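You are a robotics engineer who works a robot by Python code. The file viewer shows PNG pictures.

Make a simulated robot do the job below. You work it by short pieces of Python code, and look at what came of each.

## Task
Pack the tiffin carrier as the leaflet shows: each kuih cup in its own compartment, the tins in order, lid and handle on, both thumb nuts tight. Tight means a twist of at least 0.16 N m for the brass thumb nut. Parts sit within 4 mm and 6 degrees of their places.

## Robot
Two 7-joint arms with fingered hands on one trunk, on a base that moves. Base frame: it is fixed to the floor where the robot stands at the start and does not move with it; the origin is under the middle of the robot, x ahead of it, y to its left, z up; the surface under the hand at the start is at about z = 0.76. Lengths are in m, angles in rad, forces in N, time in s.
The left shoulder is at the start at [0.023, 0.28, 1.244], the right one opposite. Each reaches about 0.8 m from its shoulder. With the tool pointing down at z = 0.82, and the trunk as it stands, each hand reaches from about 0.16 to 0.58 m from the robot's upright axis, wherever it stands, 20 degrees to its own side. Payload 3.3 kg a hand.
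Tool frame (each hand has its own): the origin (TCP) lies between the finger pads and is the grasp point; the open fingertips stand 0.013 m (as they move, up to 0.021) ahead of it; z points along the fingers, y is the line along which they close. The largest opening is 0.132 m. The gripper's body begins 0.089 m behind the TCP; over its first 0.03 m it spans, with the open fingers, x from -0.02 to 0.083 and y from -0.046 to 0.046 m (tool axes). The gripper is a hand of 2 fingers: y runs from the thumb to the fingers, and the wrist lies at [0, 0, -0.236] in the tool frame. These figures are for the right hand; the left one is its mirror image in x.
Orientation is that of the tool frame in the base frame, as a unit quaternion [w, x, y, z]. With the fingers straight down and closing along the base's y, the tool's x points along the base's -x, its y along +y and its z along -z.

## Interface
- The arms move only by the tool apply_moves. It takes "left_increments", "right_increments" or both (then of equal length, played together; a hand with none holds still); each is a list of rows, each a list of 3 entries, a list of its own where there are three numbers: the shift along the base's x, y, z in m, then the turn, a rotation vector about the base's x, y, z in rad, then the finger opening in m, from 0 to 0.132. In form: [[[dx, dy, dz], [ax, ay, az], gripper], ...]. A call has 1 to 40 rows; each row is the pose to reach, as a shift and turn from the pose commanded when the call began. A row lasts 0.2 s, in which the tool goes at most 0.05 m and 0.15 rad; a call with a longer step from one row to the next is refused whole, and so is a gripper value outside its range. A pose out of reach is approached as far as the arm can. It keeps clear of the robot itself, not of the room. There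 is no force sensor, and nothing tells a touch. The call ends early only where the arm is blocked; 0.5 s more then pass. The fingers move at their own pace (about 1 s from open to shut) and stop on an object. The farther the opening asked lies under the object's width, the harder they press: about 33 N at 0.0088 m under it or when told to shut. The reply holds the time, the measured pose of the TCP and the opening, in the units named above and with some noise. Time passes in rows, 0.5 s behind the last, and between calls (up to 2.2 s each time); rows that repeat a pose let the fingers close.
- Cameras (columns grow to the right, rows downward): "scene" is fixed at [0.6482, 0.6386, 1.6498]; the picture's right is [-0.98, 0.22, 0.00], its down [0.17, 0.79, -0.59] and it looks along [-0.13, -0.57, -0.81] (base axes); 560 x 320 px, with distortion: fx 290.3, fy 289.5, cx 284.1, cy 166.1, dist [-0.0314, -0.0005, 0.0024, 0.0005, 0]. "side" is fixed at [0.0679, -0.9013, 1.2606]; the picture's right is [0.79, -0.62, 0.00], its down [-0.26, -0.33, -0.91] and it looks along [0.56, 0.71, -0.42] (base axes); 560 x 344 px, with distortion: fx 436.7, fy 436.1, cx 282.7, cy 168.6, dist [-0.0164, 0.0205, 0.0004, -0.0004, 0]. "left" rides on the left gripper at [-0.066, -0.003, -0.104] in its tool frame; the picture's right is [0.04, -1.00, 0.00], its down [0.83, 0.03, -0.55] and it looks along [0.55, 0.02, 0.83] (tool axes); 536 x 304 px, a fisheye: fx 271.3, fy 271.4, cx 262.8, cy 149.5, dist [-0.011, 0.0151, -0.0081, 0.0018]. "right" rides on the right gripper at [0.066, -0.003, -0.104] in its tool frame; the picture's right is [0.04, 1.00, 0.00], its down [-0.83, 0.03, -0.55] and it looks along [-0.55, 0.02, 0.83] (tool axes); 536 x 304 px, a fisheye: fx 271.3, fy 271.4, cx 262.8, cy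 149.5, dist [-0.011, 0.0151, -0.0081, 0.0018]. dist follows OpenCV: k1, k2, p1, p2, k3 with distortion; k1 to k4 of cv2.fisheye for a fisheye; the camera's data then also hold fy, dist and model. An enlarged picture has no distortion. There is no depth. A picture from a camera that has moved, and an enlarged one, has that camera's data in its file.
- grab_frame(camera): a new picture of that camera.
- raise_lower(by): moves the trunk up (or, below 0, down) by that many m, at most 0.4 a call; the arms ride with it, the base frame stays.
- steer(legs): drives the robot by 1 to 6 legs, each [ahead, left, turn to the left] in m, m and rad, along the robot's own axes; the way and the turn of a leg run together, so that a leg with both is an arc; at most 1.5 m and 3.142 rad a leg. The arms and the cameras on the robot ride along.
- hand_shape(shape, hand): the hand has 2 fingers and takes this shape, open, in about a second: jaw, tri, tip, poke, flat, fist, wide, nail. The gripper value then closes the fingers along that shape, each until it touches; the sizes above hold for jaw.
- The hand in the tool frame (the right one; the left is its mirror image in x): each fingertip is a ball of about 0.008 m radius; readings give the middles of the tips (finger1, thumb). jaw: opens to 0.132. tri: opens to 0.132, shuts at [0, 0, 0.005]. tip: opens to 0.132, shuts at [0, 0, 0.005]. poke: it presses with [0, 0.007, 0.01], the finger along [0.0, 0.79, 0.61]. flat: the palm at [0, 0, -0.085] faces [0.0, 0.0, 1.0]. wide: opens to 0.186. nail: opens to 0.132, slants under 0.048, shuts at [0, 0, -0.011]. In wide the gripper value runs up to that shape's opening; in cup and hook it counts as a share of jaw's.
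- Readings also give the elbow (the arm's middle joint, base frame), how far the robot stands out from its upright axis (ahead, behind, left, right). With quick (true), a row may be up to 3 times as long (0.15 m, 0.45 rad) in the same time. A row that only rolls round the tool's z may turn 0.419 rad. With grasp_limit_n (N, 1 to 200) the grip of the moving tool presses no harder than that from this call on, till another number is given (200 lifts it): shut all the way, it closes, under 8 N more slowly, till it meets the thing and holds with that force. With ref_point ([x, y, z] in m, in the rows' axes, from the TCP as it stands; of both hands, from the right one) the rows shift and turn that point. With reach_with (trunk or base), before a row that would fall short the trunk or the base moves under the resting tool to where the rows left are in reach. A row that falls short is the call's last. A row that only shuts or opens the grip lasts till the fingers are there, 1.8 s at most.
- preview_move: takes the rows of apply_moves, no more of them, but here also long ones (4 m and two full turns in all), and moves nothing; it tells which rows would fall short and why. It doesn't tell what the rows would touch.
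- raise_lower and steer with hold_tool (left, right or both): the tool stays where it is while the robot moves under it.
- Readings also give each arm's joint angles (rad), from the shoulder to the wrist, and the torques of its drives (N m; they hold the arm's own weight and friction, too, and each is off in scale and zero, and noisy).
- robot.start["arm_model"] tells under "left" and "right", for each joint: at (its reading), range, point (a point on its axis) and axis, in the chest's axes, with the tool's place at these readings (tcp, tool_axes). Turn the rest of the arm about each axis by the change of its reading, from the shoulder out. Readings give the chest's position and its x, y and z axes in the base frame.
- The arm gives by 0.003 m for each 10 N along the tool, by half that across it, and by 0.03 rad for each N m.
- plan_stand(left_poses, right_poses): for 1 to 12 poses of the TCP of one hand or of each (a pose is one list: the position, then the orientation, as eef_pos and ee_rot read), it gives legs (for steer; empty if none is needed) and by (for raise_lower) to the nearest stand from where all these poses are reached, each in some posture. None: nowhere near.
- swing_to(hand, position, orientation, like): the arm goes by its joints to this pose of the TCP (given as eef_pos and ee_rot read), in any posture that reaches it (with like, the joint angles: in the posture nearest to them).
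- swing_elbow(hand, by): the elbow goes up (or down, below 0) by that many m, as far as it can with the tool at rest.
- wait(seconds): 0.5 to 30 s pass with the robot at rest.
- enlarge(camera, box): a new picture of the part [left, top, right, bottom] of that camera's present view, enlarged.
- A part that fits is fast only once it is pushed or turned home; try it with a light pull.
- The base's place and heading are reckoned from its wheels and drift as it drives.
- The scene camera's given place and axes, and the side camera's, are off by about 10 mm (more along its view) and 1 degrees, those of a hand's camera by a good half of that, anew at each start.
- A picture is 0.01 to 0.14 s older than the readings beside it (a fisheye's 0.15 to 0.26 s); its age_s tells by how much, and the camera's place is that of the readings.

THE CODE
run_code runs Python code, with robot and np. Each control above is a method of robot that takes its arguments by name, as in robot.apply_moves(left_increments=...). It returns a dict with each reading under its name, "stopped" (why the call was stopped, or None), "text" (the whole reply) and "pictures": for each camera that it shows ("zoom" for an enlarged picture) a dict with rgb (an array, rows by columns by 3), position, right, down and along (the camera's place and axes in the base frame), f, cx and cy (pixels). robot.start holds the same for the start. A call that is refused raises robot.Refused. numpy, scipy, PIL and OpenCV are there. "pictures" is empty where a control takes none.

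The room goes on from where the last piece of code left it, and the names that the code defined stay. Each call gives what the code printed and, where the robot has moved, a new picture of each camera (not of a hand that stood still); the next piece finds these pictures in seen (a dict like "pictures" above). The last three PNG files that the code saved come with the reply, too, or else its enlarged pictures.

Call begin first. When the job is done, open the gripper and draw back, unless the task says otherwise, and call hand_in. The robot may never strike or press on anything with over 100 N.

Request:
begin()

```text
The code runs in /workdir/runs/start0.
time_s: 0.0
left_eef_pos: [0.3522, 0.2098, 1.027]
left_ee_rot: [-0.001, 0.0, 1.0, 0.0]
left_gripper_width: 0.1317
left_shape: jaw
left_fingertips: [[-0.0005, 0.0744, 0.0047], [0.0003, -0.075, 0.0055]]
left_joint angles: [2.03, 0.508, -1.796, 2.002, -1.407, 0.347, -1.663]
left_joint torques: [12.68, -2.13, 5.94, -0.09, -0.03, 0.12, -0.14]
left_elbow: [0.2671, 0.3984, 1.3559]
right_eef_pos: [0.3826, -0.146, 1.0986]
right_ee_rot: [-0.001, 0.0, 1.0, 0.0]
right_gripper_width: 0.1322
right_shape: jaw
right_fingertips: [[0.0008, 0.0733, 0.0044], [-0.0001, -0.0734, 0.0044]]
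right_joint angles: [2.236, 0.239, -1.885, 1.677, -1.361, 0.607, 1.401]
right_joint torques: [10.87, 1.41, 3.52, -3.07, -0.13, 0.0, -0.1]
right_elbow: [0.2572, -0.3238, 1.4111]
trunk travel left (down, up): [-0.525, 0.236]
robot x, y, heading: [0.0006, 0.0029, 0.003]
stands out: [0.443, 0.28, 0.461, 0.384]
chest position: [0.0077, 0.0008, 1.2433]
chest axes: [[0.9998, 0.0, -0.0185], [0.0, 1.0, -0.0004], [0.0185, 0.0004, 0.9998]]
at 0 s; pictures: scene, right, left, side
```

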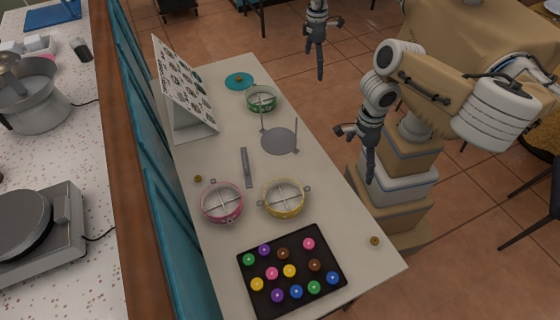

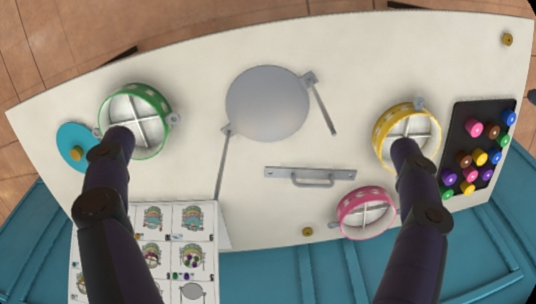

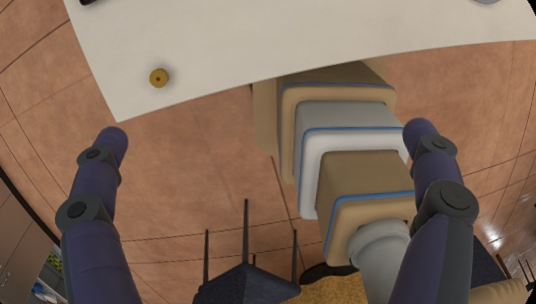

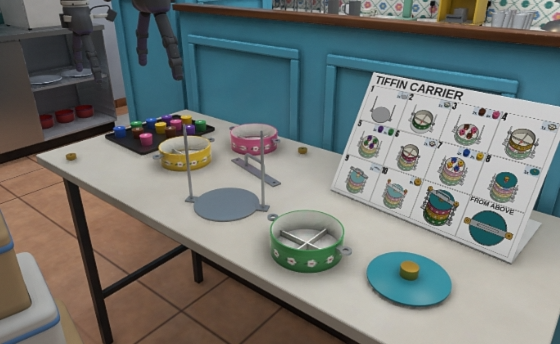

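```python
import time
print(robot.start.keys())
r=robot.enlarge(camera="side", box=[330,60,560,270])
print(r.keys())
print({k:v for k,v in r['pictures']['zoom'].items() if k!='rgb'}, r['pictures']['zoom']['rgb'].shape)
print(robot.start['arm_model'])
for c,p in robot.start['pictures'].items():
    print(c,{k:v for k,v in p.items() if k!='rgb'})
```

```text
dict_keys(['stopped', 'text', 'time_s', 'left_eef_pos', 'left_ee_rot', 'left_gripper_width', 'left_shape', 'left_fingertips', 'left_joint angles', 'left_joint torques', 'left_elbow', 'right_eef_pos', 'right_ee_rot', 'right_gripper_width', 'right_shape', 'right_fingertips', 'right_joint angles', 'right_joint torques', 'right_elbow', 'trunk travel left (down, up)', 'robot x, y, heading', 'stands out', 'chest position', 'chest axes', 'pictures', 'arm_model'])
dict_keys(['stopped', 'text', '1.63 times; it has an f, cx and cy of its own', 'pictures'])
{'position': array([ 0.0679, -0.9013,  1.2606]), 'right': array([ 0.786 , -0.6182,  0.    ]), 'down': array([-0.2579, -0.3279, -0.9088]), 'along': array([ 0.5618,  0.7144, -0.4171]), 'f': 711.1, 'cx': 89.4, 'cy': 177.8, 'age_s': 0.091} (344, 560, 3)
{'left': {'at': [2.03034, 0.50859, -1.79559, 2.00137, -1.40586, 0.3475, -1.6633], 'range': [[-1.15192, 2.96706], [-0.40143, 2.56563], [-2.56563, 2.56563], [0.03491, 2.51327], [-1.46608, 1.46608], [-2.00713, 2.00713], [-3.00197, 3.00197]], 'point': [[0.0152, 0.2137, 0.001], [0.0152, 0.2797, 0.001], [0.0835, 0.3222, 0.0351], [0.2576, 0.3974, 0.1151], [0.3136, 0.2064, 0.0953], [0.339, 0.2086, 0.0292], [0.3402, 0.2087, -0.0257]], 'axis': [[0.0, -1.0, -0.0004], [-0.447, -0.0004, 0.8945], [-0.7813, -0.4868, -0.3906], [0.3386, 0.195, -0.9205], [-0.9288, -0.087, -0.3602], [-0.0927, 0.9957, -0.0015], [-0.0209, -0.0005, 0.9998]], 'slides':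 [False, False, False, False, False, False, False], 'tcp': [0.344, 0.2088, -0.207], 'tool_axes': [[-0.9998, -0.0003, -0.0209], [-0.0003, 1.0, 0.0005], [0.0209, 0.0005, -0.9998]]}, 'right': {'at': [2.23612, 0.23859, -1.88461, 1.67656, -1.36083, 0.60825, 1.40202], 'range': [[-1.15192, 2.96706], [-0.40143, 2.56563], [-2.56563, 2.56563], [0.03491, 2.51327], [-1.46608, 1.46608], [-2.00713, 2.00713], [-3.00197, 3.00197]], 'point': [[0.0152, -0.2147, 0.0008], [0.0152, -0.2807, 0.0008], [0.0818, -0.3014, 0.0534], [0.2476, -0.3234, 0.1734], [0.3266, -0.1404, 0.1573], [0.3677, -0.1472, 0.1001], [0.3689, -0.1472, 0.0451]], 'axis': [[0.0, -1.0, -0.0004], [0.6203, 0.0003, -0.7844], [0.7622, -0.2366, 0.6026], [-0.5328, 0.2996, 0.7915], [0.7967, -0.1377, 0.5884], [0.168, 0.9858, 0.0032], [0.0212, -0.0004, -0.9998]], 'slides': [False, False, False, False, False, False, False], 'tcp': [0.3727, -0.1473, -0.1362], 'tool_axes': [[-0.9998, 0.0002, -0.0212], [0.0002, 1.0, -0.0004], [0.0212, -0.0004, -0.9998]]}}
scene {'position': array([0.6482, 0.6386, 1.6498]), 'right': array([-0.9765,  0.2153,  0.    ]), 'down': array([ 0.1745,  0.7913, -0.586 ]), 'along': array([-0.1262, -0.5722, -0.8103]), 'f': 290.3, 'cx': 284.1, 'cy': 166.1, 'fy': 289.5, 'dist': array([-0.0314, -0.0005,  0.0024,  0.0005,  0.    ]), 'model': 'radial', 'age_s': 0.065}
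right {'position': array([ 0.3163, -0.1484,  1.2018]), 'right': array([-0.0404,  0.9992, -0.0019]), 'down': array([0.8327, 0.0348, 0.5526]), 'along': array([ 0.5523,  0.0207, -0.8334]), 'f': 271.3, 'cx': 262.8, 'cy': 149.5, 'fy': 271.4, 'dist': array([-0.011 ,  0.0151, -0.0081,  0.0018]), 'model': 'fisheye', 'age_s': 0.209}
left {'position': array([0.4189, 0.207 , 1.1316]), 'right': array([-4.080e-02, -9.992e-01,  6.000e-04]), 'down': array([-0.8316,  0.0343,  0.5543]), 'along': array([-0.5539,  0.0221, -0.8323]), 'f': 271.3, 'cx': 262.8, 'cy': 149.5, 'fy': 271.4, 'dist': array([-0.011 ,  0.0151, -0.0081,  0.0018]), 'model': 'fisheye', 'age_s': 0.179}
side {'position': array([ 0.0679, -0.9013,  1.2606]), 'right': array([ 0.786 , -0.6182,  0.    ]), 'down': array([-0.2579, -0.3279, -0.9088]), 'along': array([ 0.5618,  0.7144, -0.4171]), 'f': 436.7, 'cx': 282.7, 'cy': 168.6, 'fy': 436.1, 'dist': array([-0.0164,  0.0205,  0.0004, -0.0004,  0.    ]), 'model': 'radial', 'age_s': 0.091}
at 0 s; pictures: 002_zoom.png
```

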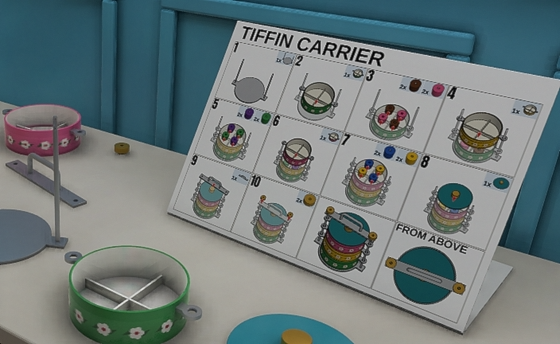

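```python
from PIL import Image
import cv2
def save(name, rgb, scale=1):
    im=Image.fromarray(np.ascontiguousarray(rgb).astype(np.uint8))
    if scale!=1: im=im.resize((int(im.width*scale),int(im.height*scale)),Image.LANCZOS)
    im.save(name)
def zoom(cam,box):
    return robot.enlarge(camera=cam, box=[int(b) for b in box])['pictures']['zoom']
a=zoom('side',[360,85,453,142]); save('a.png',a['rgb'],2)
b=zoom('side',[440,90,533,147]); save('b.png',b['rgb'],2)
c=zoom('side',[470,105,560,160]); save('c.png',c['rgb'],2)
```

```text
at 0 s; pictures: a.png, b.png, c.png
```

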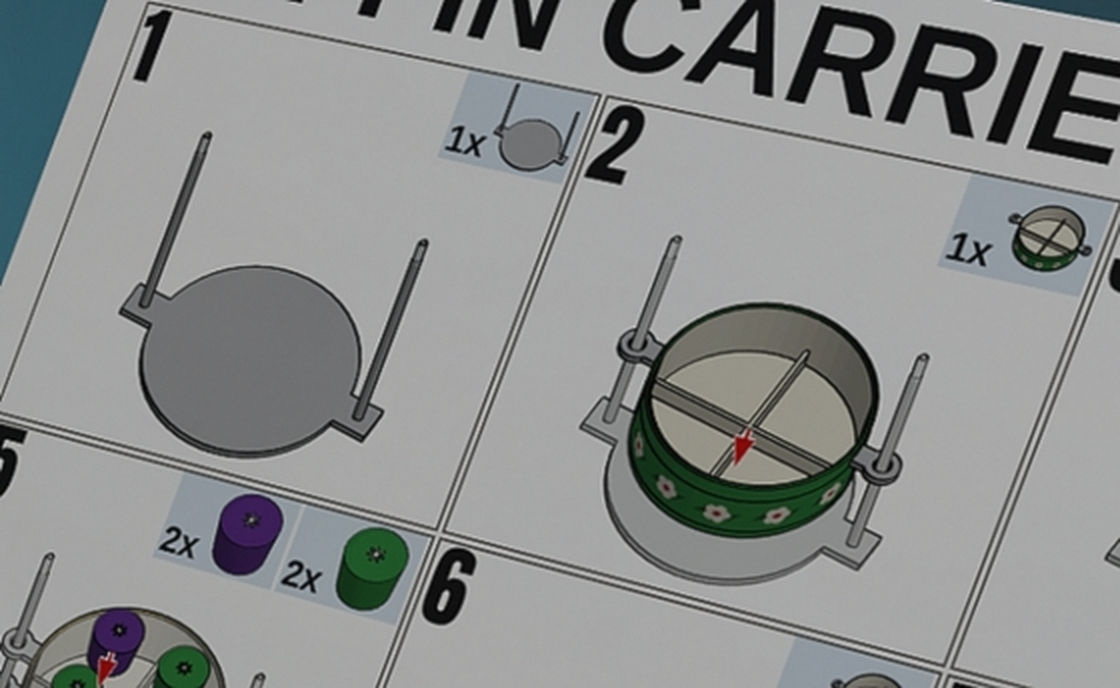

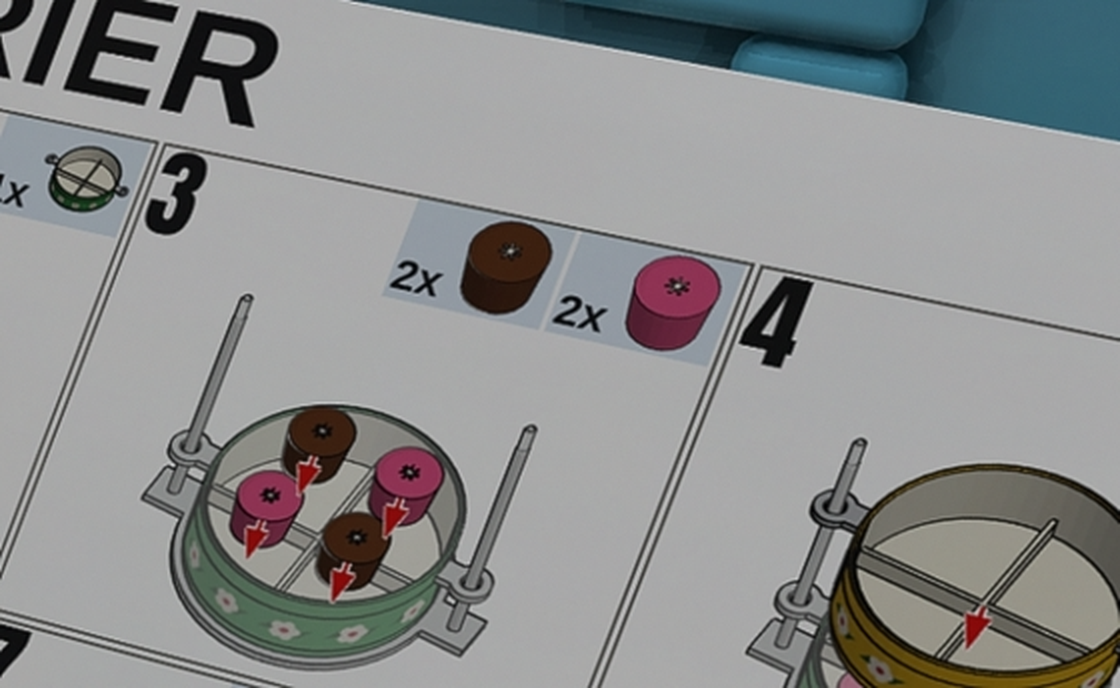

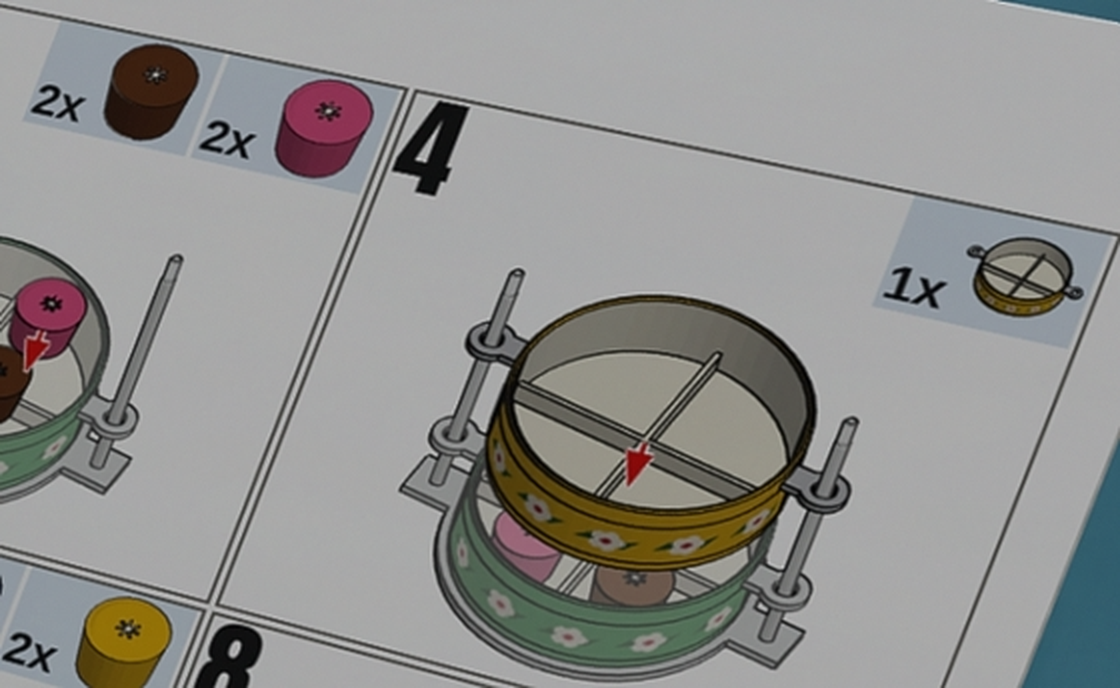

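```python
a=zoom('side',[345,120,438,177]); save('a.png',a['rgb'],2)
b=zoom('side',[425,135,518,192]); save('b.png',b['rgb'],2)
c=zoom('side',[460,150,553,207]); save('c.png',c['rgb'],2)
```

```text
at 0 s; pictures: a.png, b.png, c.png
```

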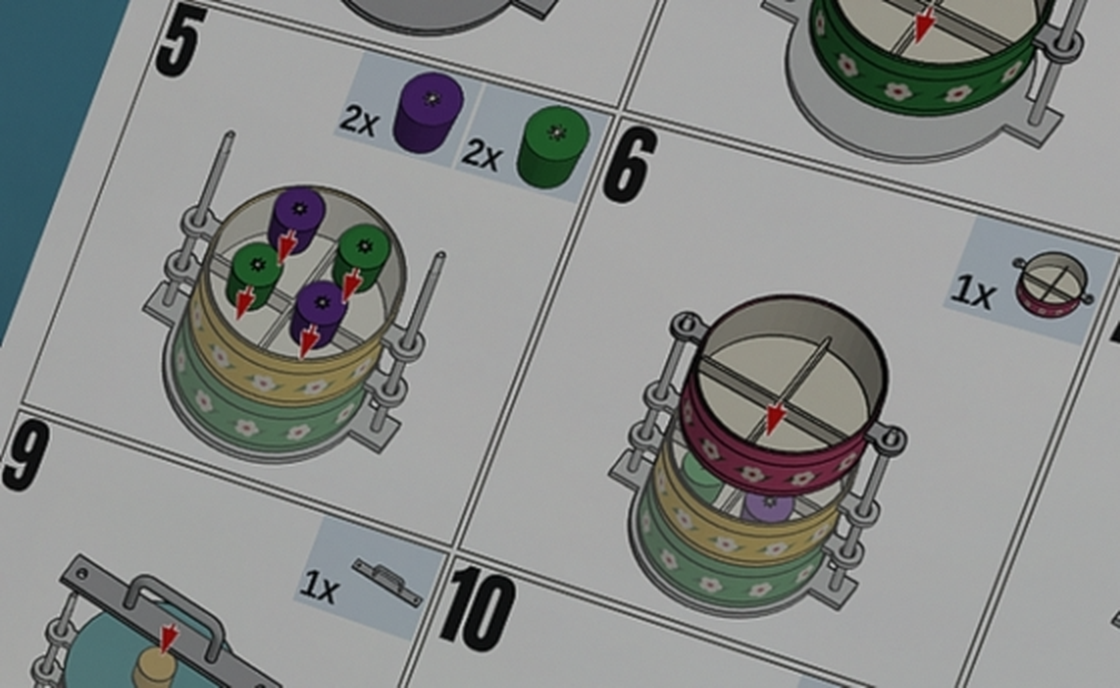

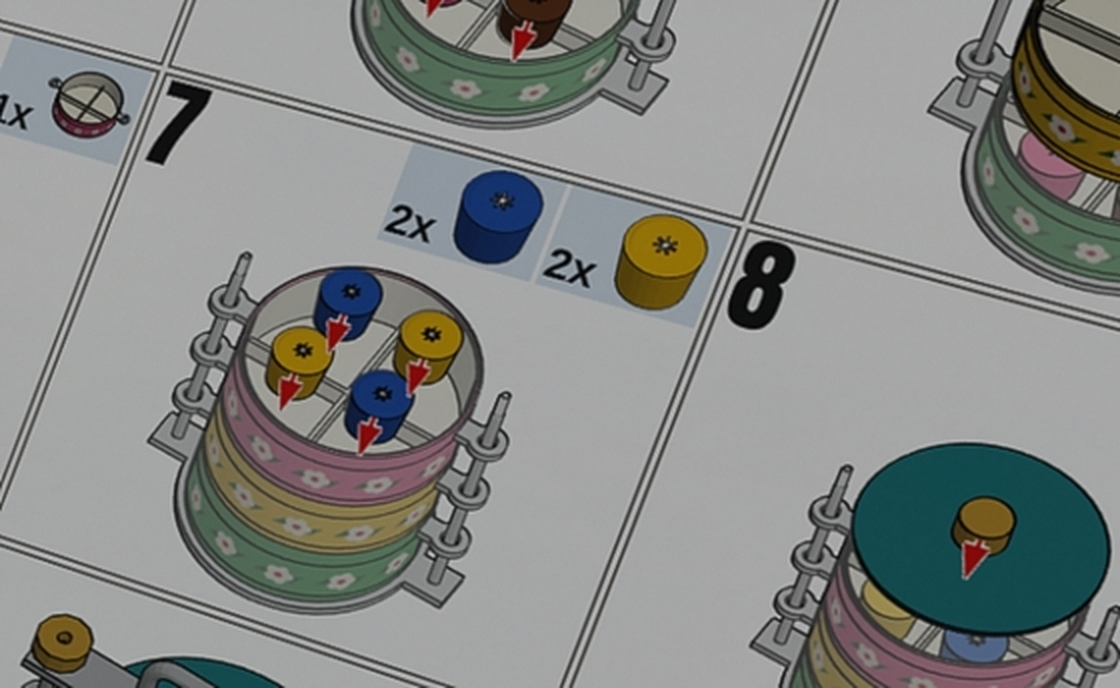

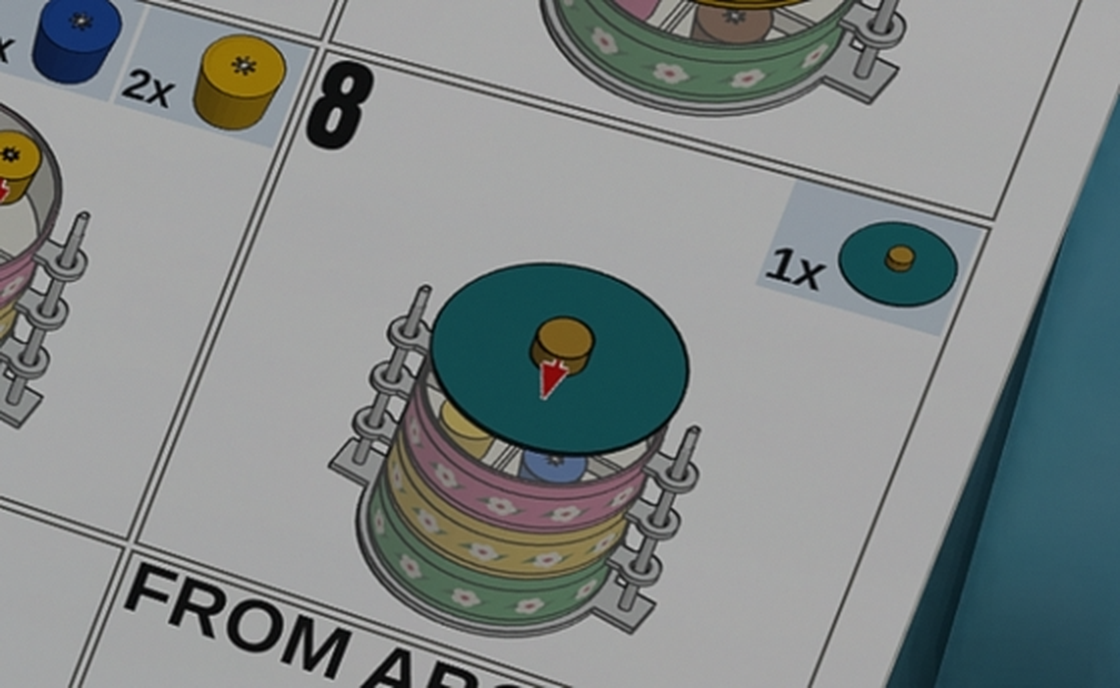

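```python
a=zoom('side',[330,155,423,212]); save('a.png',a['rgb'],2)
b=zoom('side',[390,175,483,232]); save('b.png',b['rgb'],2)
c=zoom('side',[445,192,538,252]); save('c.png',c['rgb'],2)
```

```text
at 0 s; pictures: a.png, b.png, c.png
```

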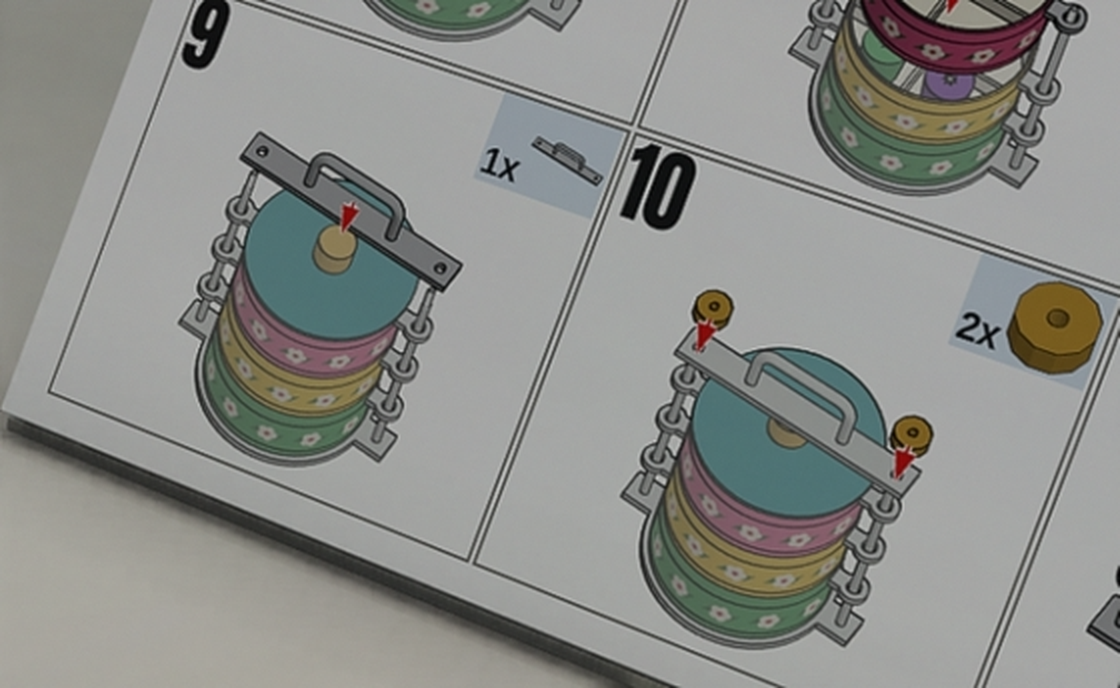

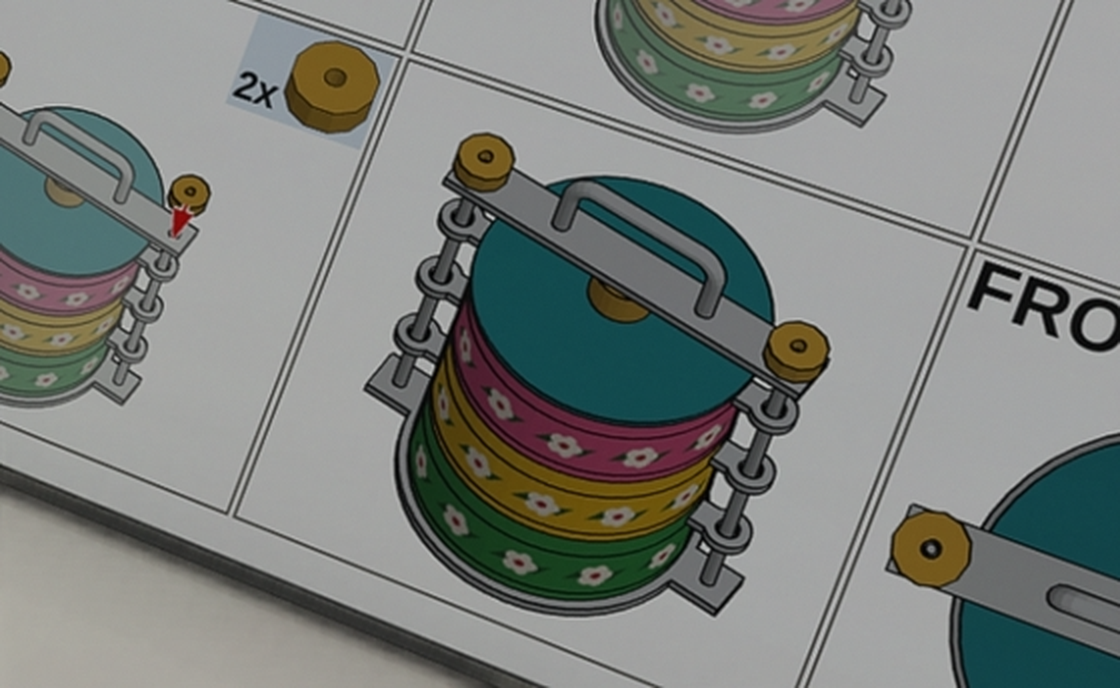

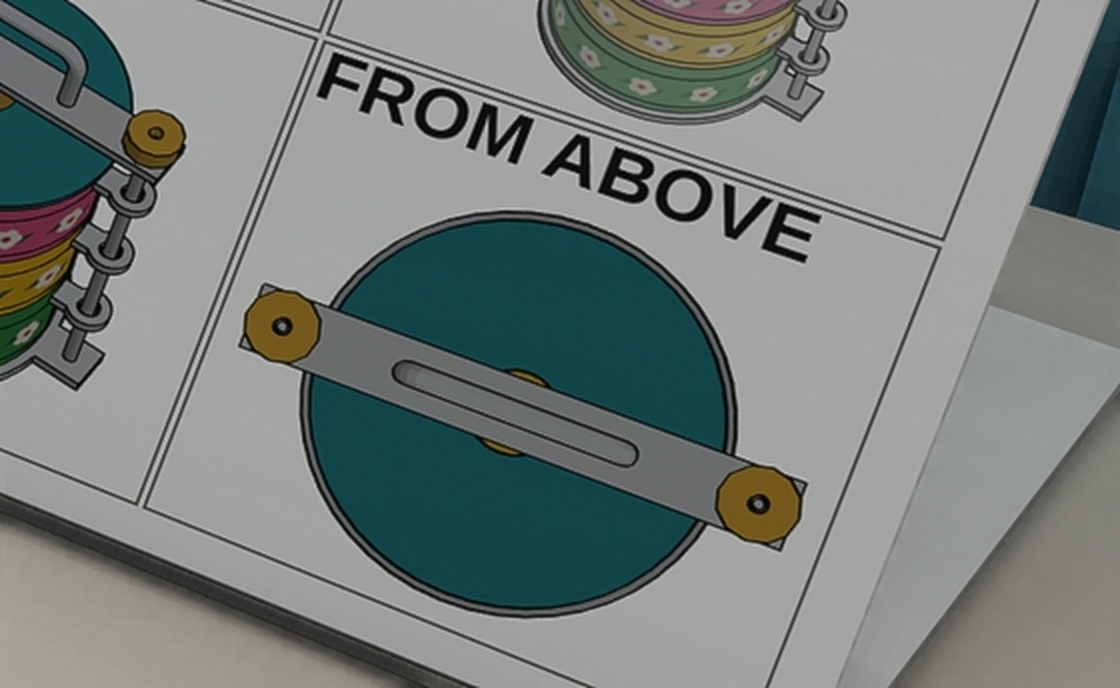

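```python
a=zoom('side',[150,110,370,280]); save('a.png',a['rgb'],2)
b=zoom('scene',[185,160,400,320]); save('b.png',b['rgb'],2)
c=zoom('scene',[190,60,350,200]); save('c.png',c['rgb'],2)
```

```text
at 0 s; pictures: a.png, b.png, c.png
```

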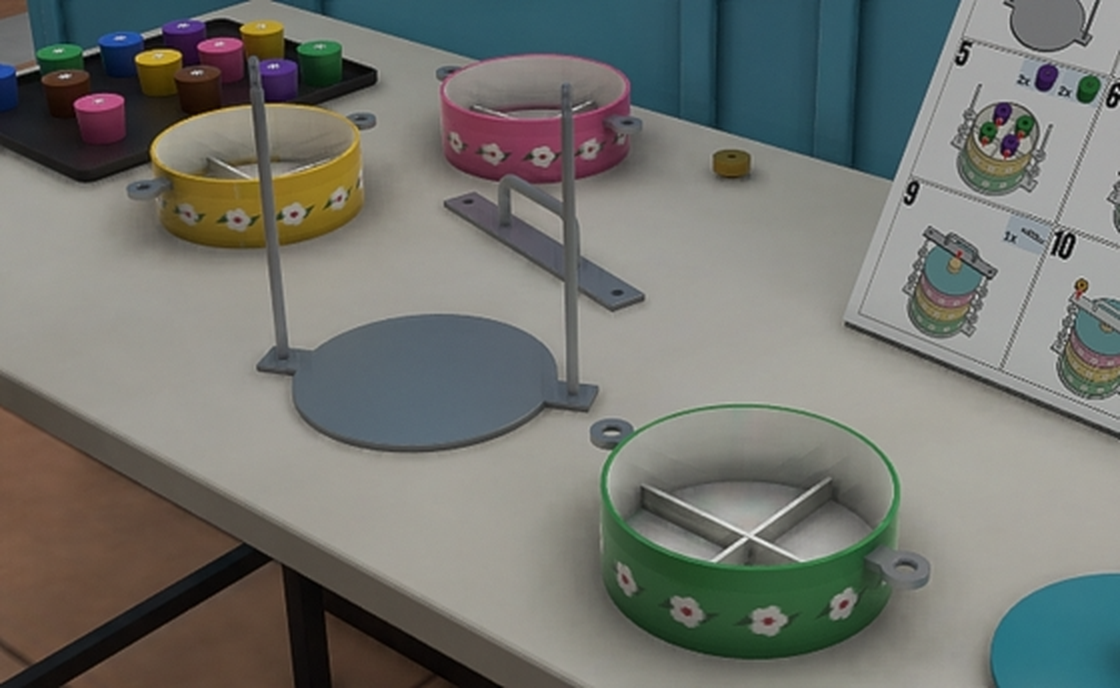

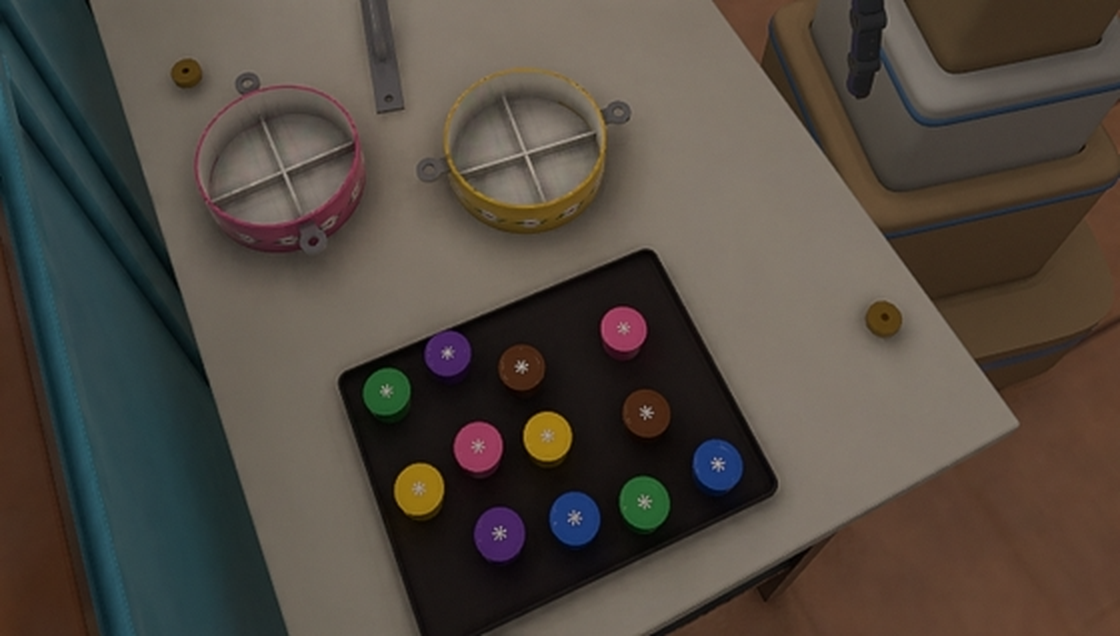

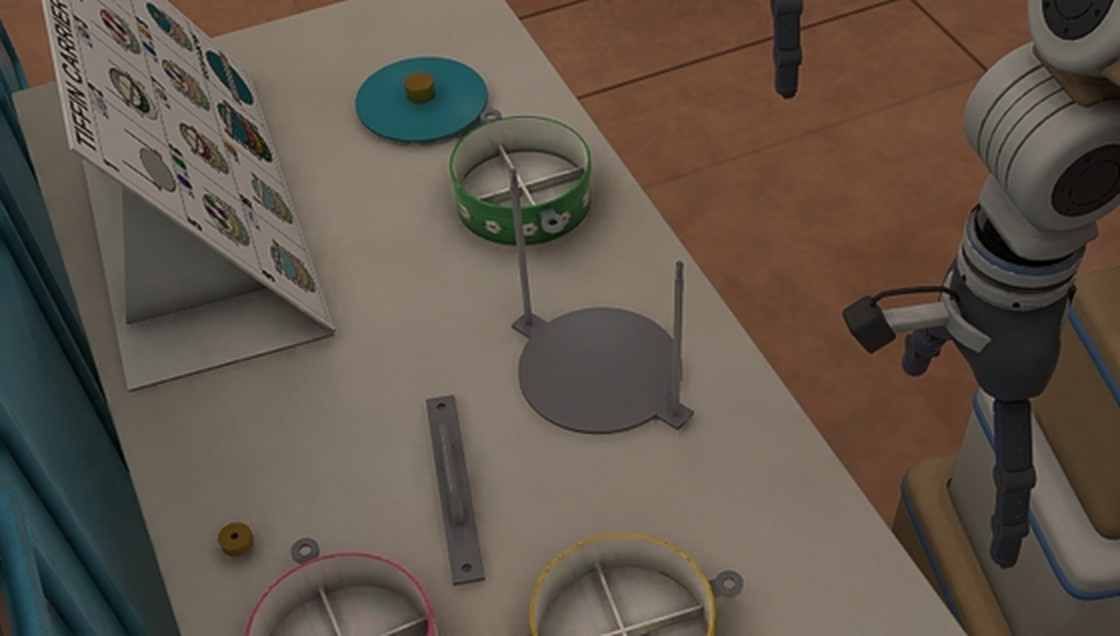

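```python
from scipy.spatial.transform import Rotation as Rot
from scipy.optimize import least_squares
np.set_printoptions(precision=4, suppress=True, linewidth=160)
def camR(p): return np.array([p['right'],p['down'],p['along']]).T
def Kmat(p): return np.array([[p['f'],0,p['cx']],[0,p.get('fy',p['f']),p['cy']],[0,0,1.]])
def rays_cam(p,uv):
    uv=np.asarray(uv,float).reshape(-1,1,2)
    m=p.get('model')
    if m=='fisheye':
        x=(uv[:,0,0]-p['cx'])/p['f']; y=(uv[:,0,1]-p['cy'])/p['fy']
        td=np.hypot(x,y); k=p['dist']; t=td.copy()
        for _ in range(10):
            f=t*(1+k[0]*t**2+k[1]*t**4+k[2]*t**6+k[3]*t**8)-td
            t=t-f/(1+3*k[0]*t**2+5*k[1]*t**4+7*k[2]*t**6+9*k[3]*t**8)
        s=np.sin(t)/np.maximum(td,1e-9)
        return np.c_[x*s,y*s,np.cos(t)]
    if m=='radial':
        n=cv2.undistortPoints(uv,Kmat(p),np.array(p['dist'],float))[:,0]
    else:
        n=np.c_[(uv[:,0,0]-p['cx'])/p['f'],(uv[:,0,1]-p['cy'])/p['f']]
    d=np.c_[n,np.ones(len(n))]
    return d/np.linalg.norm(d,axis=1,keepdims=True)
def rays(p,uv): return rays_cam(p,uv)@camR(p).T
def onz(p,uv,z):
    d=rays(p,uv); o=np.array(p['position'])
    return o+d*((z-o[2])/d[:,2])[:,None]
def proj_cam(p,X):
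    m=p.get('model')
    if m=='fisheye':
        r=np.hypot(X[:,0],X[:,1]); t=np.arctan2(r,X[:,2]); k=p['dist']
        td=t*(1+k[0]*t**2+k[1]*t**4+k[2]*t**6+k[3]*t**8)
        s=td/np.maximum(r,1e-12)
        return np.c_[p['cx']+p['f']*X[:,0]*s,p['cy']+p['fy']*X[:,1]*s]
    x=X[:,0]/X[:,2]; y=X[:,1]/X[:,2]
    if m=='radial':
        k1,k2,p1,p2,k3=p['dist']; r2=x*x+y*y; g=1+k1*r2+k2*r2**2+k3*r2**3
        x,y=x*g+2*p1*x*y+p2*(r2+2*x*x), y*g+p1*(r2+2*y*y)+2*p2*x*y
    return np.c_[p['cx']+p['f']*x,p['cy']+p.get('fy',p['f'])*y]
def proj(p,X):
    X=np.asarray(X,float).reshape(-1,3)
    return proj_cam(p,(X-np.array(p['position']))@camR(p))
def tri(obs):
    A=np.zeros((3,3));b=np.zeros(3)
    for p,uv in obs:
        d=rays(p,uv)[0];M=np.eye(3)-np.outer(d,d);A+=M;b+=M@np.array(p['position'])
    X=np.linalg.solve(A,b)
    return X,[float(np.linalg.norm(np.cross(X-np.array(p['position']),rays(p,uv)[0]))) for p,uv in obs]
H=lambda u,v:[(u+.5)/2-.5,(v+.5)/2-.5]
A0,B0,C0=a,b,c
print('rodL top',tri([(a,H(254,58)),(c,H(680,262))]))
print('rodR top',tri([(a,H(566,85)),(c,H(513,168))]))
print('rodL bot',tri([(a,H(283,357)),(c,H(675,414))]))
print('rodR bot',tri([(a,H(573,394)),(c,H(528,324))]))
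print('handle holes',tri([(a,H(467,202)),(c,H(466,568))]),tri([(a,H(616,293)),(c,H(441,405))]))
print('nut',tri([(a,H(732,155)),(c,H(234,536))]))
print('green ears',tri([(a,H(611,430)),(c,H(553,222))]),tri([(a,H(906,566)),(c,H(490,116))]))
print('yellow ears',tri([(a,H(146,187)),(b,H(618,112))]),tri([(a,H(360,119)),(b,H(430,168))]))
print('pink ears',tri([(a,H(626,123)),(b,H(247,83))]),tri([(a,H(447,72)),(b,H(313,240))]))
print('pink cup',tri([(a,H(100,102)),(b,H(623,328))]))
print('green cup',tri([(a,H(320,48)),(b,H(386,391))]))
print('nut2',onz(b,H(884,317),0.772))
print('lid',onz(c,H(420,81),0.79))
```

```text
rodL top (array([ 0.4572, -0.0506,  0.9496]), [0.003759263902819924, 0.0037582706527360624])
rodR top (array([ 0.5639, -0.1888,  0.9474]), [0.006230279602800235, 0.0062292680581152405])
rodL bot (array([ 0.4556, -0.0513,  0.7658]), [0.004440376713028983, 0.004439524510124906])
rodR bot (array([ 0.5635, -0.1888,  0.7628]), [0.006672258977023317, 0.006671460486312998])
handle holes (array([0.6576, 0.0667, 0.7689]), [0.006113418773121195, 0.006112749086796282]) (array([ 0.655 , -0.1078,  0.7663]), [0.00700576276870423, 0.0070049897554589225])
nut (array([ 0.8382, -0.0017,  0.7778]), [0.009907630087049901, 0.00990694043407206])
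green ears (array([ 0.5215, -0.2804,  0.7977]), [0.0069427283190830556, 0.006941884783813246]) (array([ 0.5554, -0.4535,  0.7947]), [0.008215889834545135, 0.008215105062499235])
yellow ears (array([0.4636, 0.149 , 0.8054]), [0.003947660606704688, 0.003947030450850502]) (array([0.6332, 0.1673, 0.8068]), [0.005757308820998983, 0.005756723945848651])
pink ears (array([0.7786, 0.0444, 0.8041]), [0.008159270729574862, 0.008158564337127494]) (array([0.7355, 0.212 , 0.8078]), [0.005535229067891184, 0.005534643822449066])
pink cup (array([0.5088, 0.3356, 0.8008]), [0.0030576960563696706, 0.003057304658339156])
green cup (array([0.6961, 0.3433, 0.8014]), [0.005350860633613017, 0.005350475752656866])
nut2 [[0.2945 0.3626 0.772 ]]
lid [[ 0.6116 -0.5233  0.79  ]]
at 0 s; pictures: none, as the robot has not moved
```

```python
r=robot.grab_frame(camera='right'); print(r.keys()); print(r['text'])
P=[];D=[]
for i in range(8):
    r=robot.grab_frame(camera='right'); p=r['pictures']['right']; P.append(p['position']); D.append(p['along'])
print(np.array(P),np.array(D))
P=[]
for i in range(6):
    r=robot.wait(seconds=0.5); P.append(list(r['right_eef_pos'])+list(r['right_ee_rot'])+[r['right_gripper_width'],r['right_joint torques'][6],r['time_s']])
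print(np.array(P))
print(r['text'])
print(robot.plan_stand(right_poses=[[0.757,0.128,0.80,0,0,1,0],[0.51,-0.12,0.98,0,0,1,0]]))
print(robot.plan_stand(left_poses=[[0.757,0.128,0.80,0,0,1,0],[0.51,-0.12,0.98,0,0,1,0],[0.7,0.45,0.79,0,0,1,0]]))
```

```text
dict_keys(['stopped', 'text', 'taken', 'pictures'])
taken
[[ 0.3163 -0.1484  1.2018]
 [ 0.3163 -0.1484  1.2018]
 [ 0.3163 -0.1484  1.2018]
 [ 0.3163 -0.1484  1.2018]
 [ 0.3163 -0.1484  1.2018]
 [ 0.3163 -0.1484  1.2018]
 [ 0.3163 -0.1484  1.2018]
 [ 0.3163 -0.1484  1.2018]] [[ 0.5523  0.0207 -0.8334]
 [ 0.5523  0.0207 -0.8334]
 [ 0.5523  0.0207 -0.8334]
 [ 0.5523  0.0207 -0.8334]
 [ 0.5523  0.0207 -0.8334]
 [ 0.5523  0.0207 -0.8334]
 [ 0.5523  0.0207 -0.8334]
 [ 0.5523  0.0207 -0.8334]]
[[ 0.383  -0.1462  1.0985 -0.001   0.      1.      0.      0.1322 -0.02    0.5   ]
 [ 0.3829 -0.1463  1.0984 -0.001   0.      1.      0.      0.1322 -0.08    1.    ]
 [ 0.3829 -0.1463  1.0985 -0.001   0.      1.      0.      0.1322 -0.04    1.5   ]
 [ 0.3829 -0.1463  1.0985 -0.001   0.      1.      0.      0.1322 -0.06    2.    ]
 [ 0.3829 -0.1463  1.0985 -0.001   0.      1.      0.      0.1322 -0.09    2.5   ]
 [ 0.3829 -0.1463  1.0985 -0.001   0.      1.      0.      0.1322 -0.07    3.1   ]]
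time_s: 3.1
left_eef_pos: [0.3524, 0.2095, 1.0267]
left_ee_rot: [-0.001, 0.0, 1.0, 0.0]
left_gripper_width: 0.1317
left_shape: jaw
left_fingertips: [[-0.0005, 0.0744, 0.0047], [0.0003, -0.075, 0.0055]]
left_joint angles: [2.03, 0.508, -1.796, 1.998, -1.405, 0.347, -1.665]
left_joint torques: [12.18, -1.39, 5.86, -0.22, -0.04, 0.13, -0.13]
left_elbow: [0.2671, 0.3984, 1.3559]
right_eef_pos: [0.3829, -0.1463, 1.0985]
right_ee_rot: [-0.001, 0.0, 1.0, 0.0]
right_gripper_width: 0.1322
right_shape: jaw
right_fingertips: [[0.0008, 0.0733, 0.0044], [-0.0001, -0.0734, 0.0044]]
right_joint angles: [2.236, 0.237, -1.887, 1.674, -1.361, 0.609, 1.4]
right_joint torques: [11.08, 1.49, 3.34, -3.12, -0.14, 0.0, -0.07]
right_elbow: [0.2572, -0.3238, 1.4111]
trunk travel left (down, up): [-0.525, 0.236]
robot x, y, heading: [0.0006, 0.0029, 0.003]
stands out: [0.444, 0.28, 0.461, 0.384]
chest position: [0.0077, 0.0008, 1.2433]
chest axes: [[0.9998, 0.0, -0.0185], [0.0, 1.0, -0.0004], [0.0185, 0.0004, 0.9998]]
{'stopped': None, 'text': 'legs: [[0.075, 0.075, 0.0], [0.0, 0.0, 1.047]]\nby: -0.2', 'legs': [[0.075, 0.075, 0.0], [0.0, 0.0, 1.047]], 'by': -0.2, 'pictures': {}}
{'stopped': None, 'text': 'legs: [[0.225, -0.075, 0.0], [0.0, 0.0, -0.262]]\nby: -0.2', 'legs': [[0.225, -0.075, 0.0], [0.0, 0.0, -0.262]], 'by': -0.2, 'pictures': {}}
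at 3 s; pictures: scene, side
```

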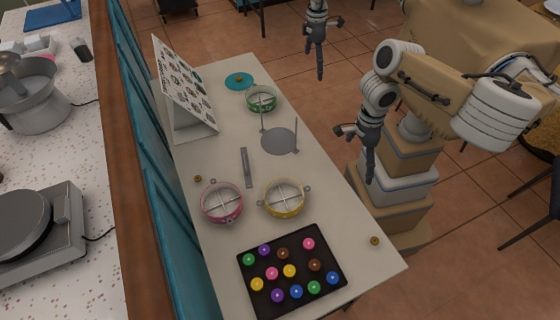

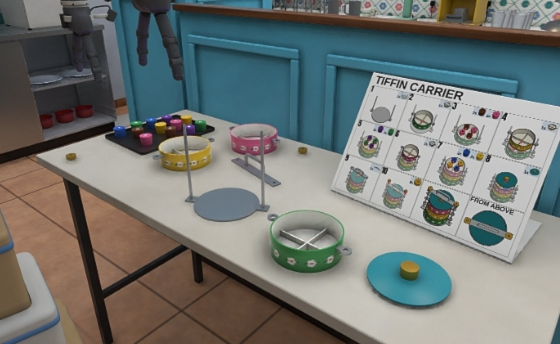

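```python
S=robot.start['pictures']
print('table corners scene',onz(S['scene'],[(408,266),(252,52),(155,78)],0.76))
print('left cam edge',onz(S['left'],[(118,122),(250,85),(400,55),(530,40)],0.76))
print('right cam edge',onz(S['right'],[(6,113),(130,53),(300,18),(500,14)],0.76))
print('right cam far edge',onz(S['right'],[(240,250),(330,240),(490,200)],0.76))
a=zoom('scene',[300,0,560,280]); save('a.png',a['rgb'],2.5)
b=zoom('left',[200,20,480,300]); save('b.png',b['rgb'],2)
c=zoom('side',[0,0,280,344]); save('c.png',c['rgb'],2)
```

```text
table corners scene [[ 0.2221  0.4586  0.76  ]
 [ 0.5146 -0.7649  0.76  ]
 [ 1.0148 -0.6522  0.76  ]]
left cam edge [[ 0.238   0.4613  0.76  ]
 [ 0.2843  0.2308  0.76  ]
 [ 0.3328  0.0048  0.76  ]
 [ 0.4032 -0.307   0.76  ]]
right cam edge [[ 0.524  -0.8028  0.76  ]
 [ 0.4147 -0.3799  0.76  ]
 [ 0.357  -0.0887  0.76  ]
 [ 0.2609  0.3283  0.76  ]]
right cam far edge [[ 0.9458 -0.1871  0.76  ]
 [ 0.896   0.0568  0.76  ]
 [ 0.7708  0.5894  0.76  ]]
at 3 s; pictures: a.png, b.png, c.png
```

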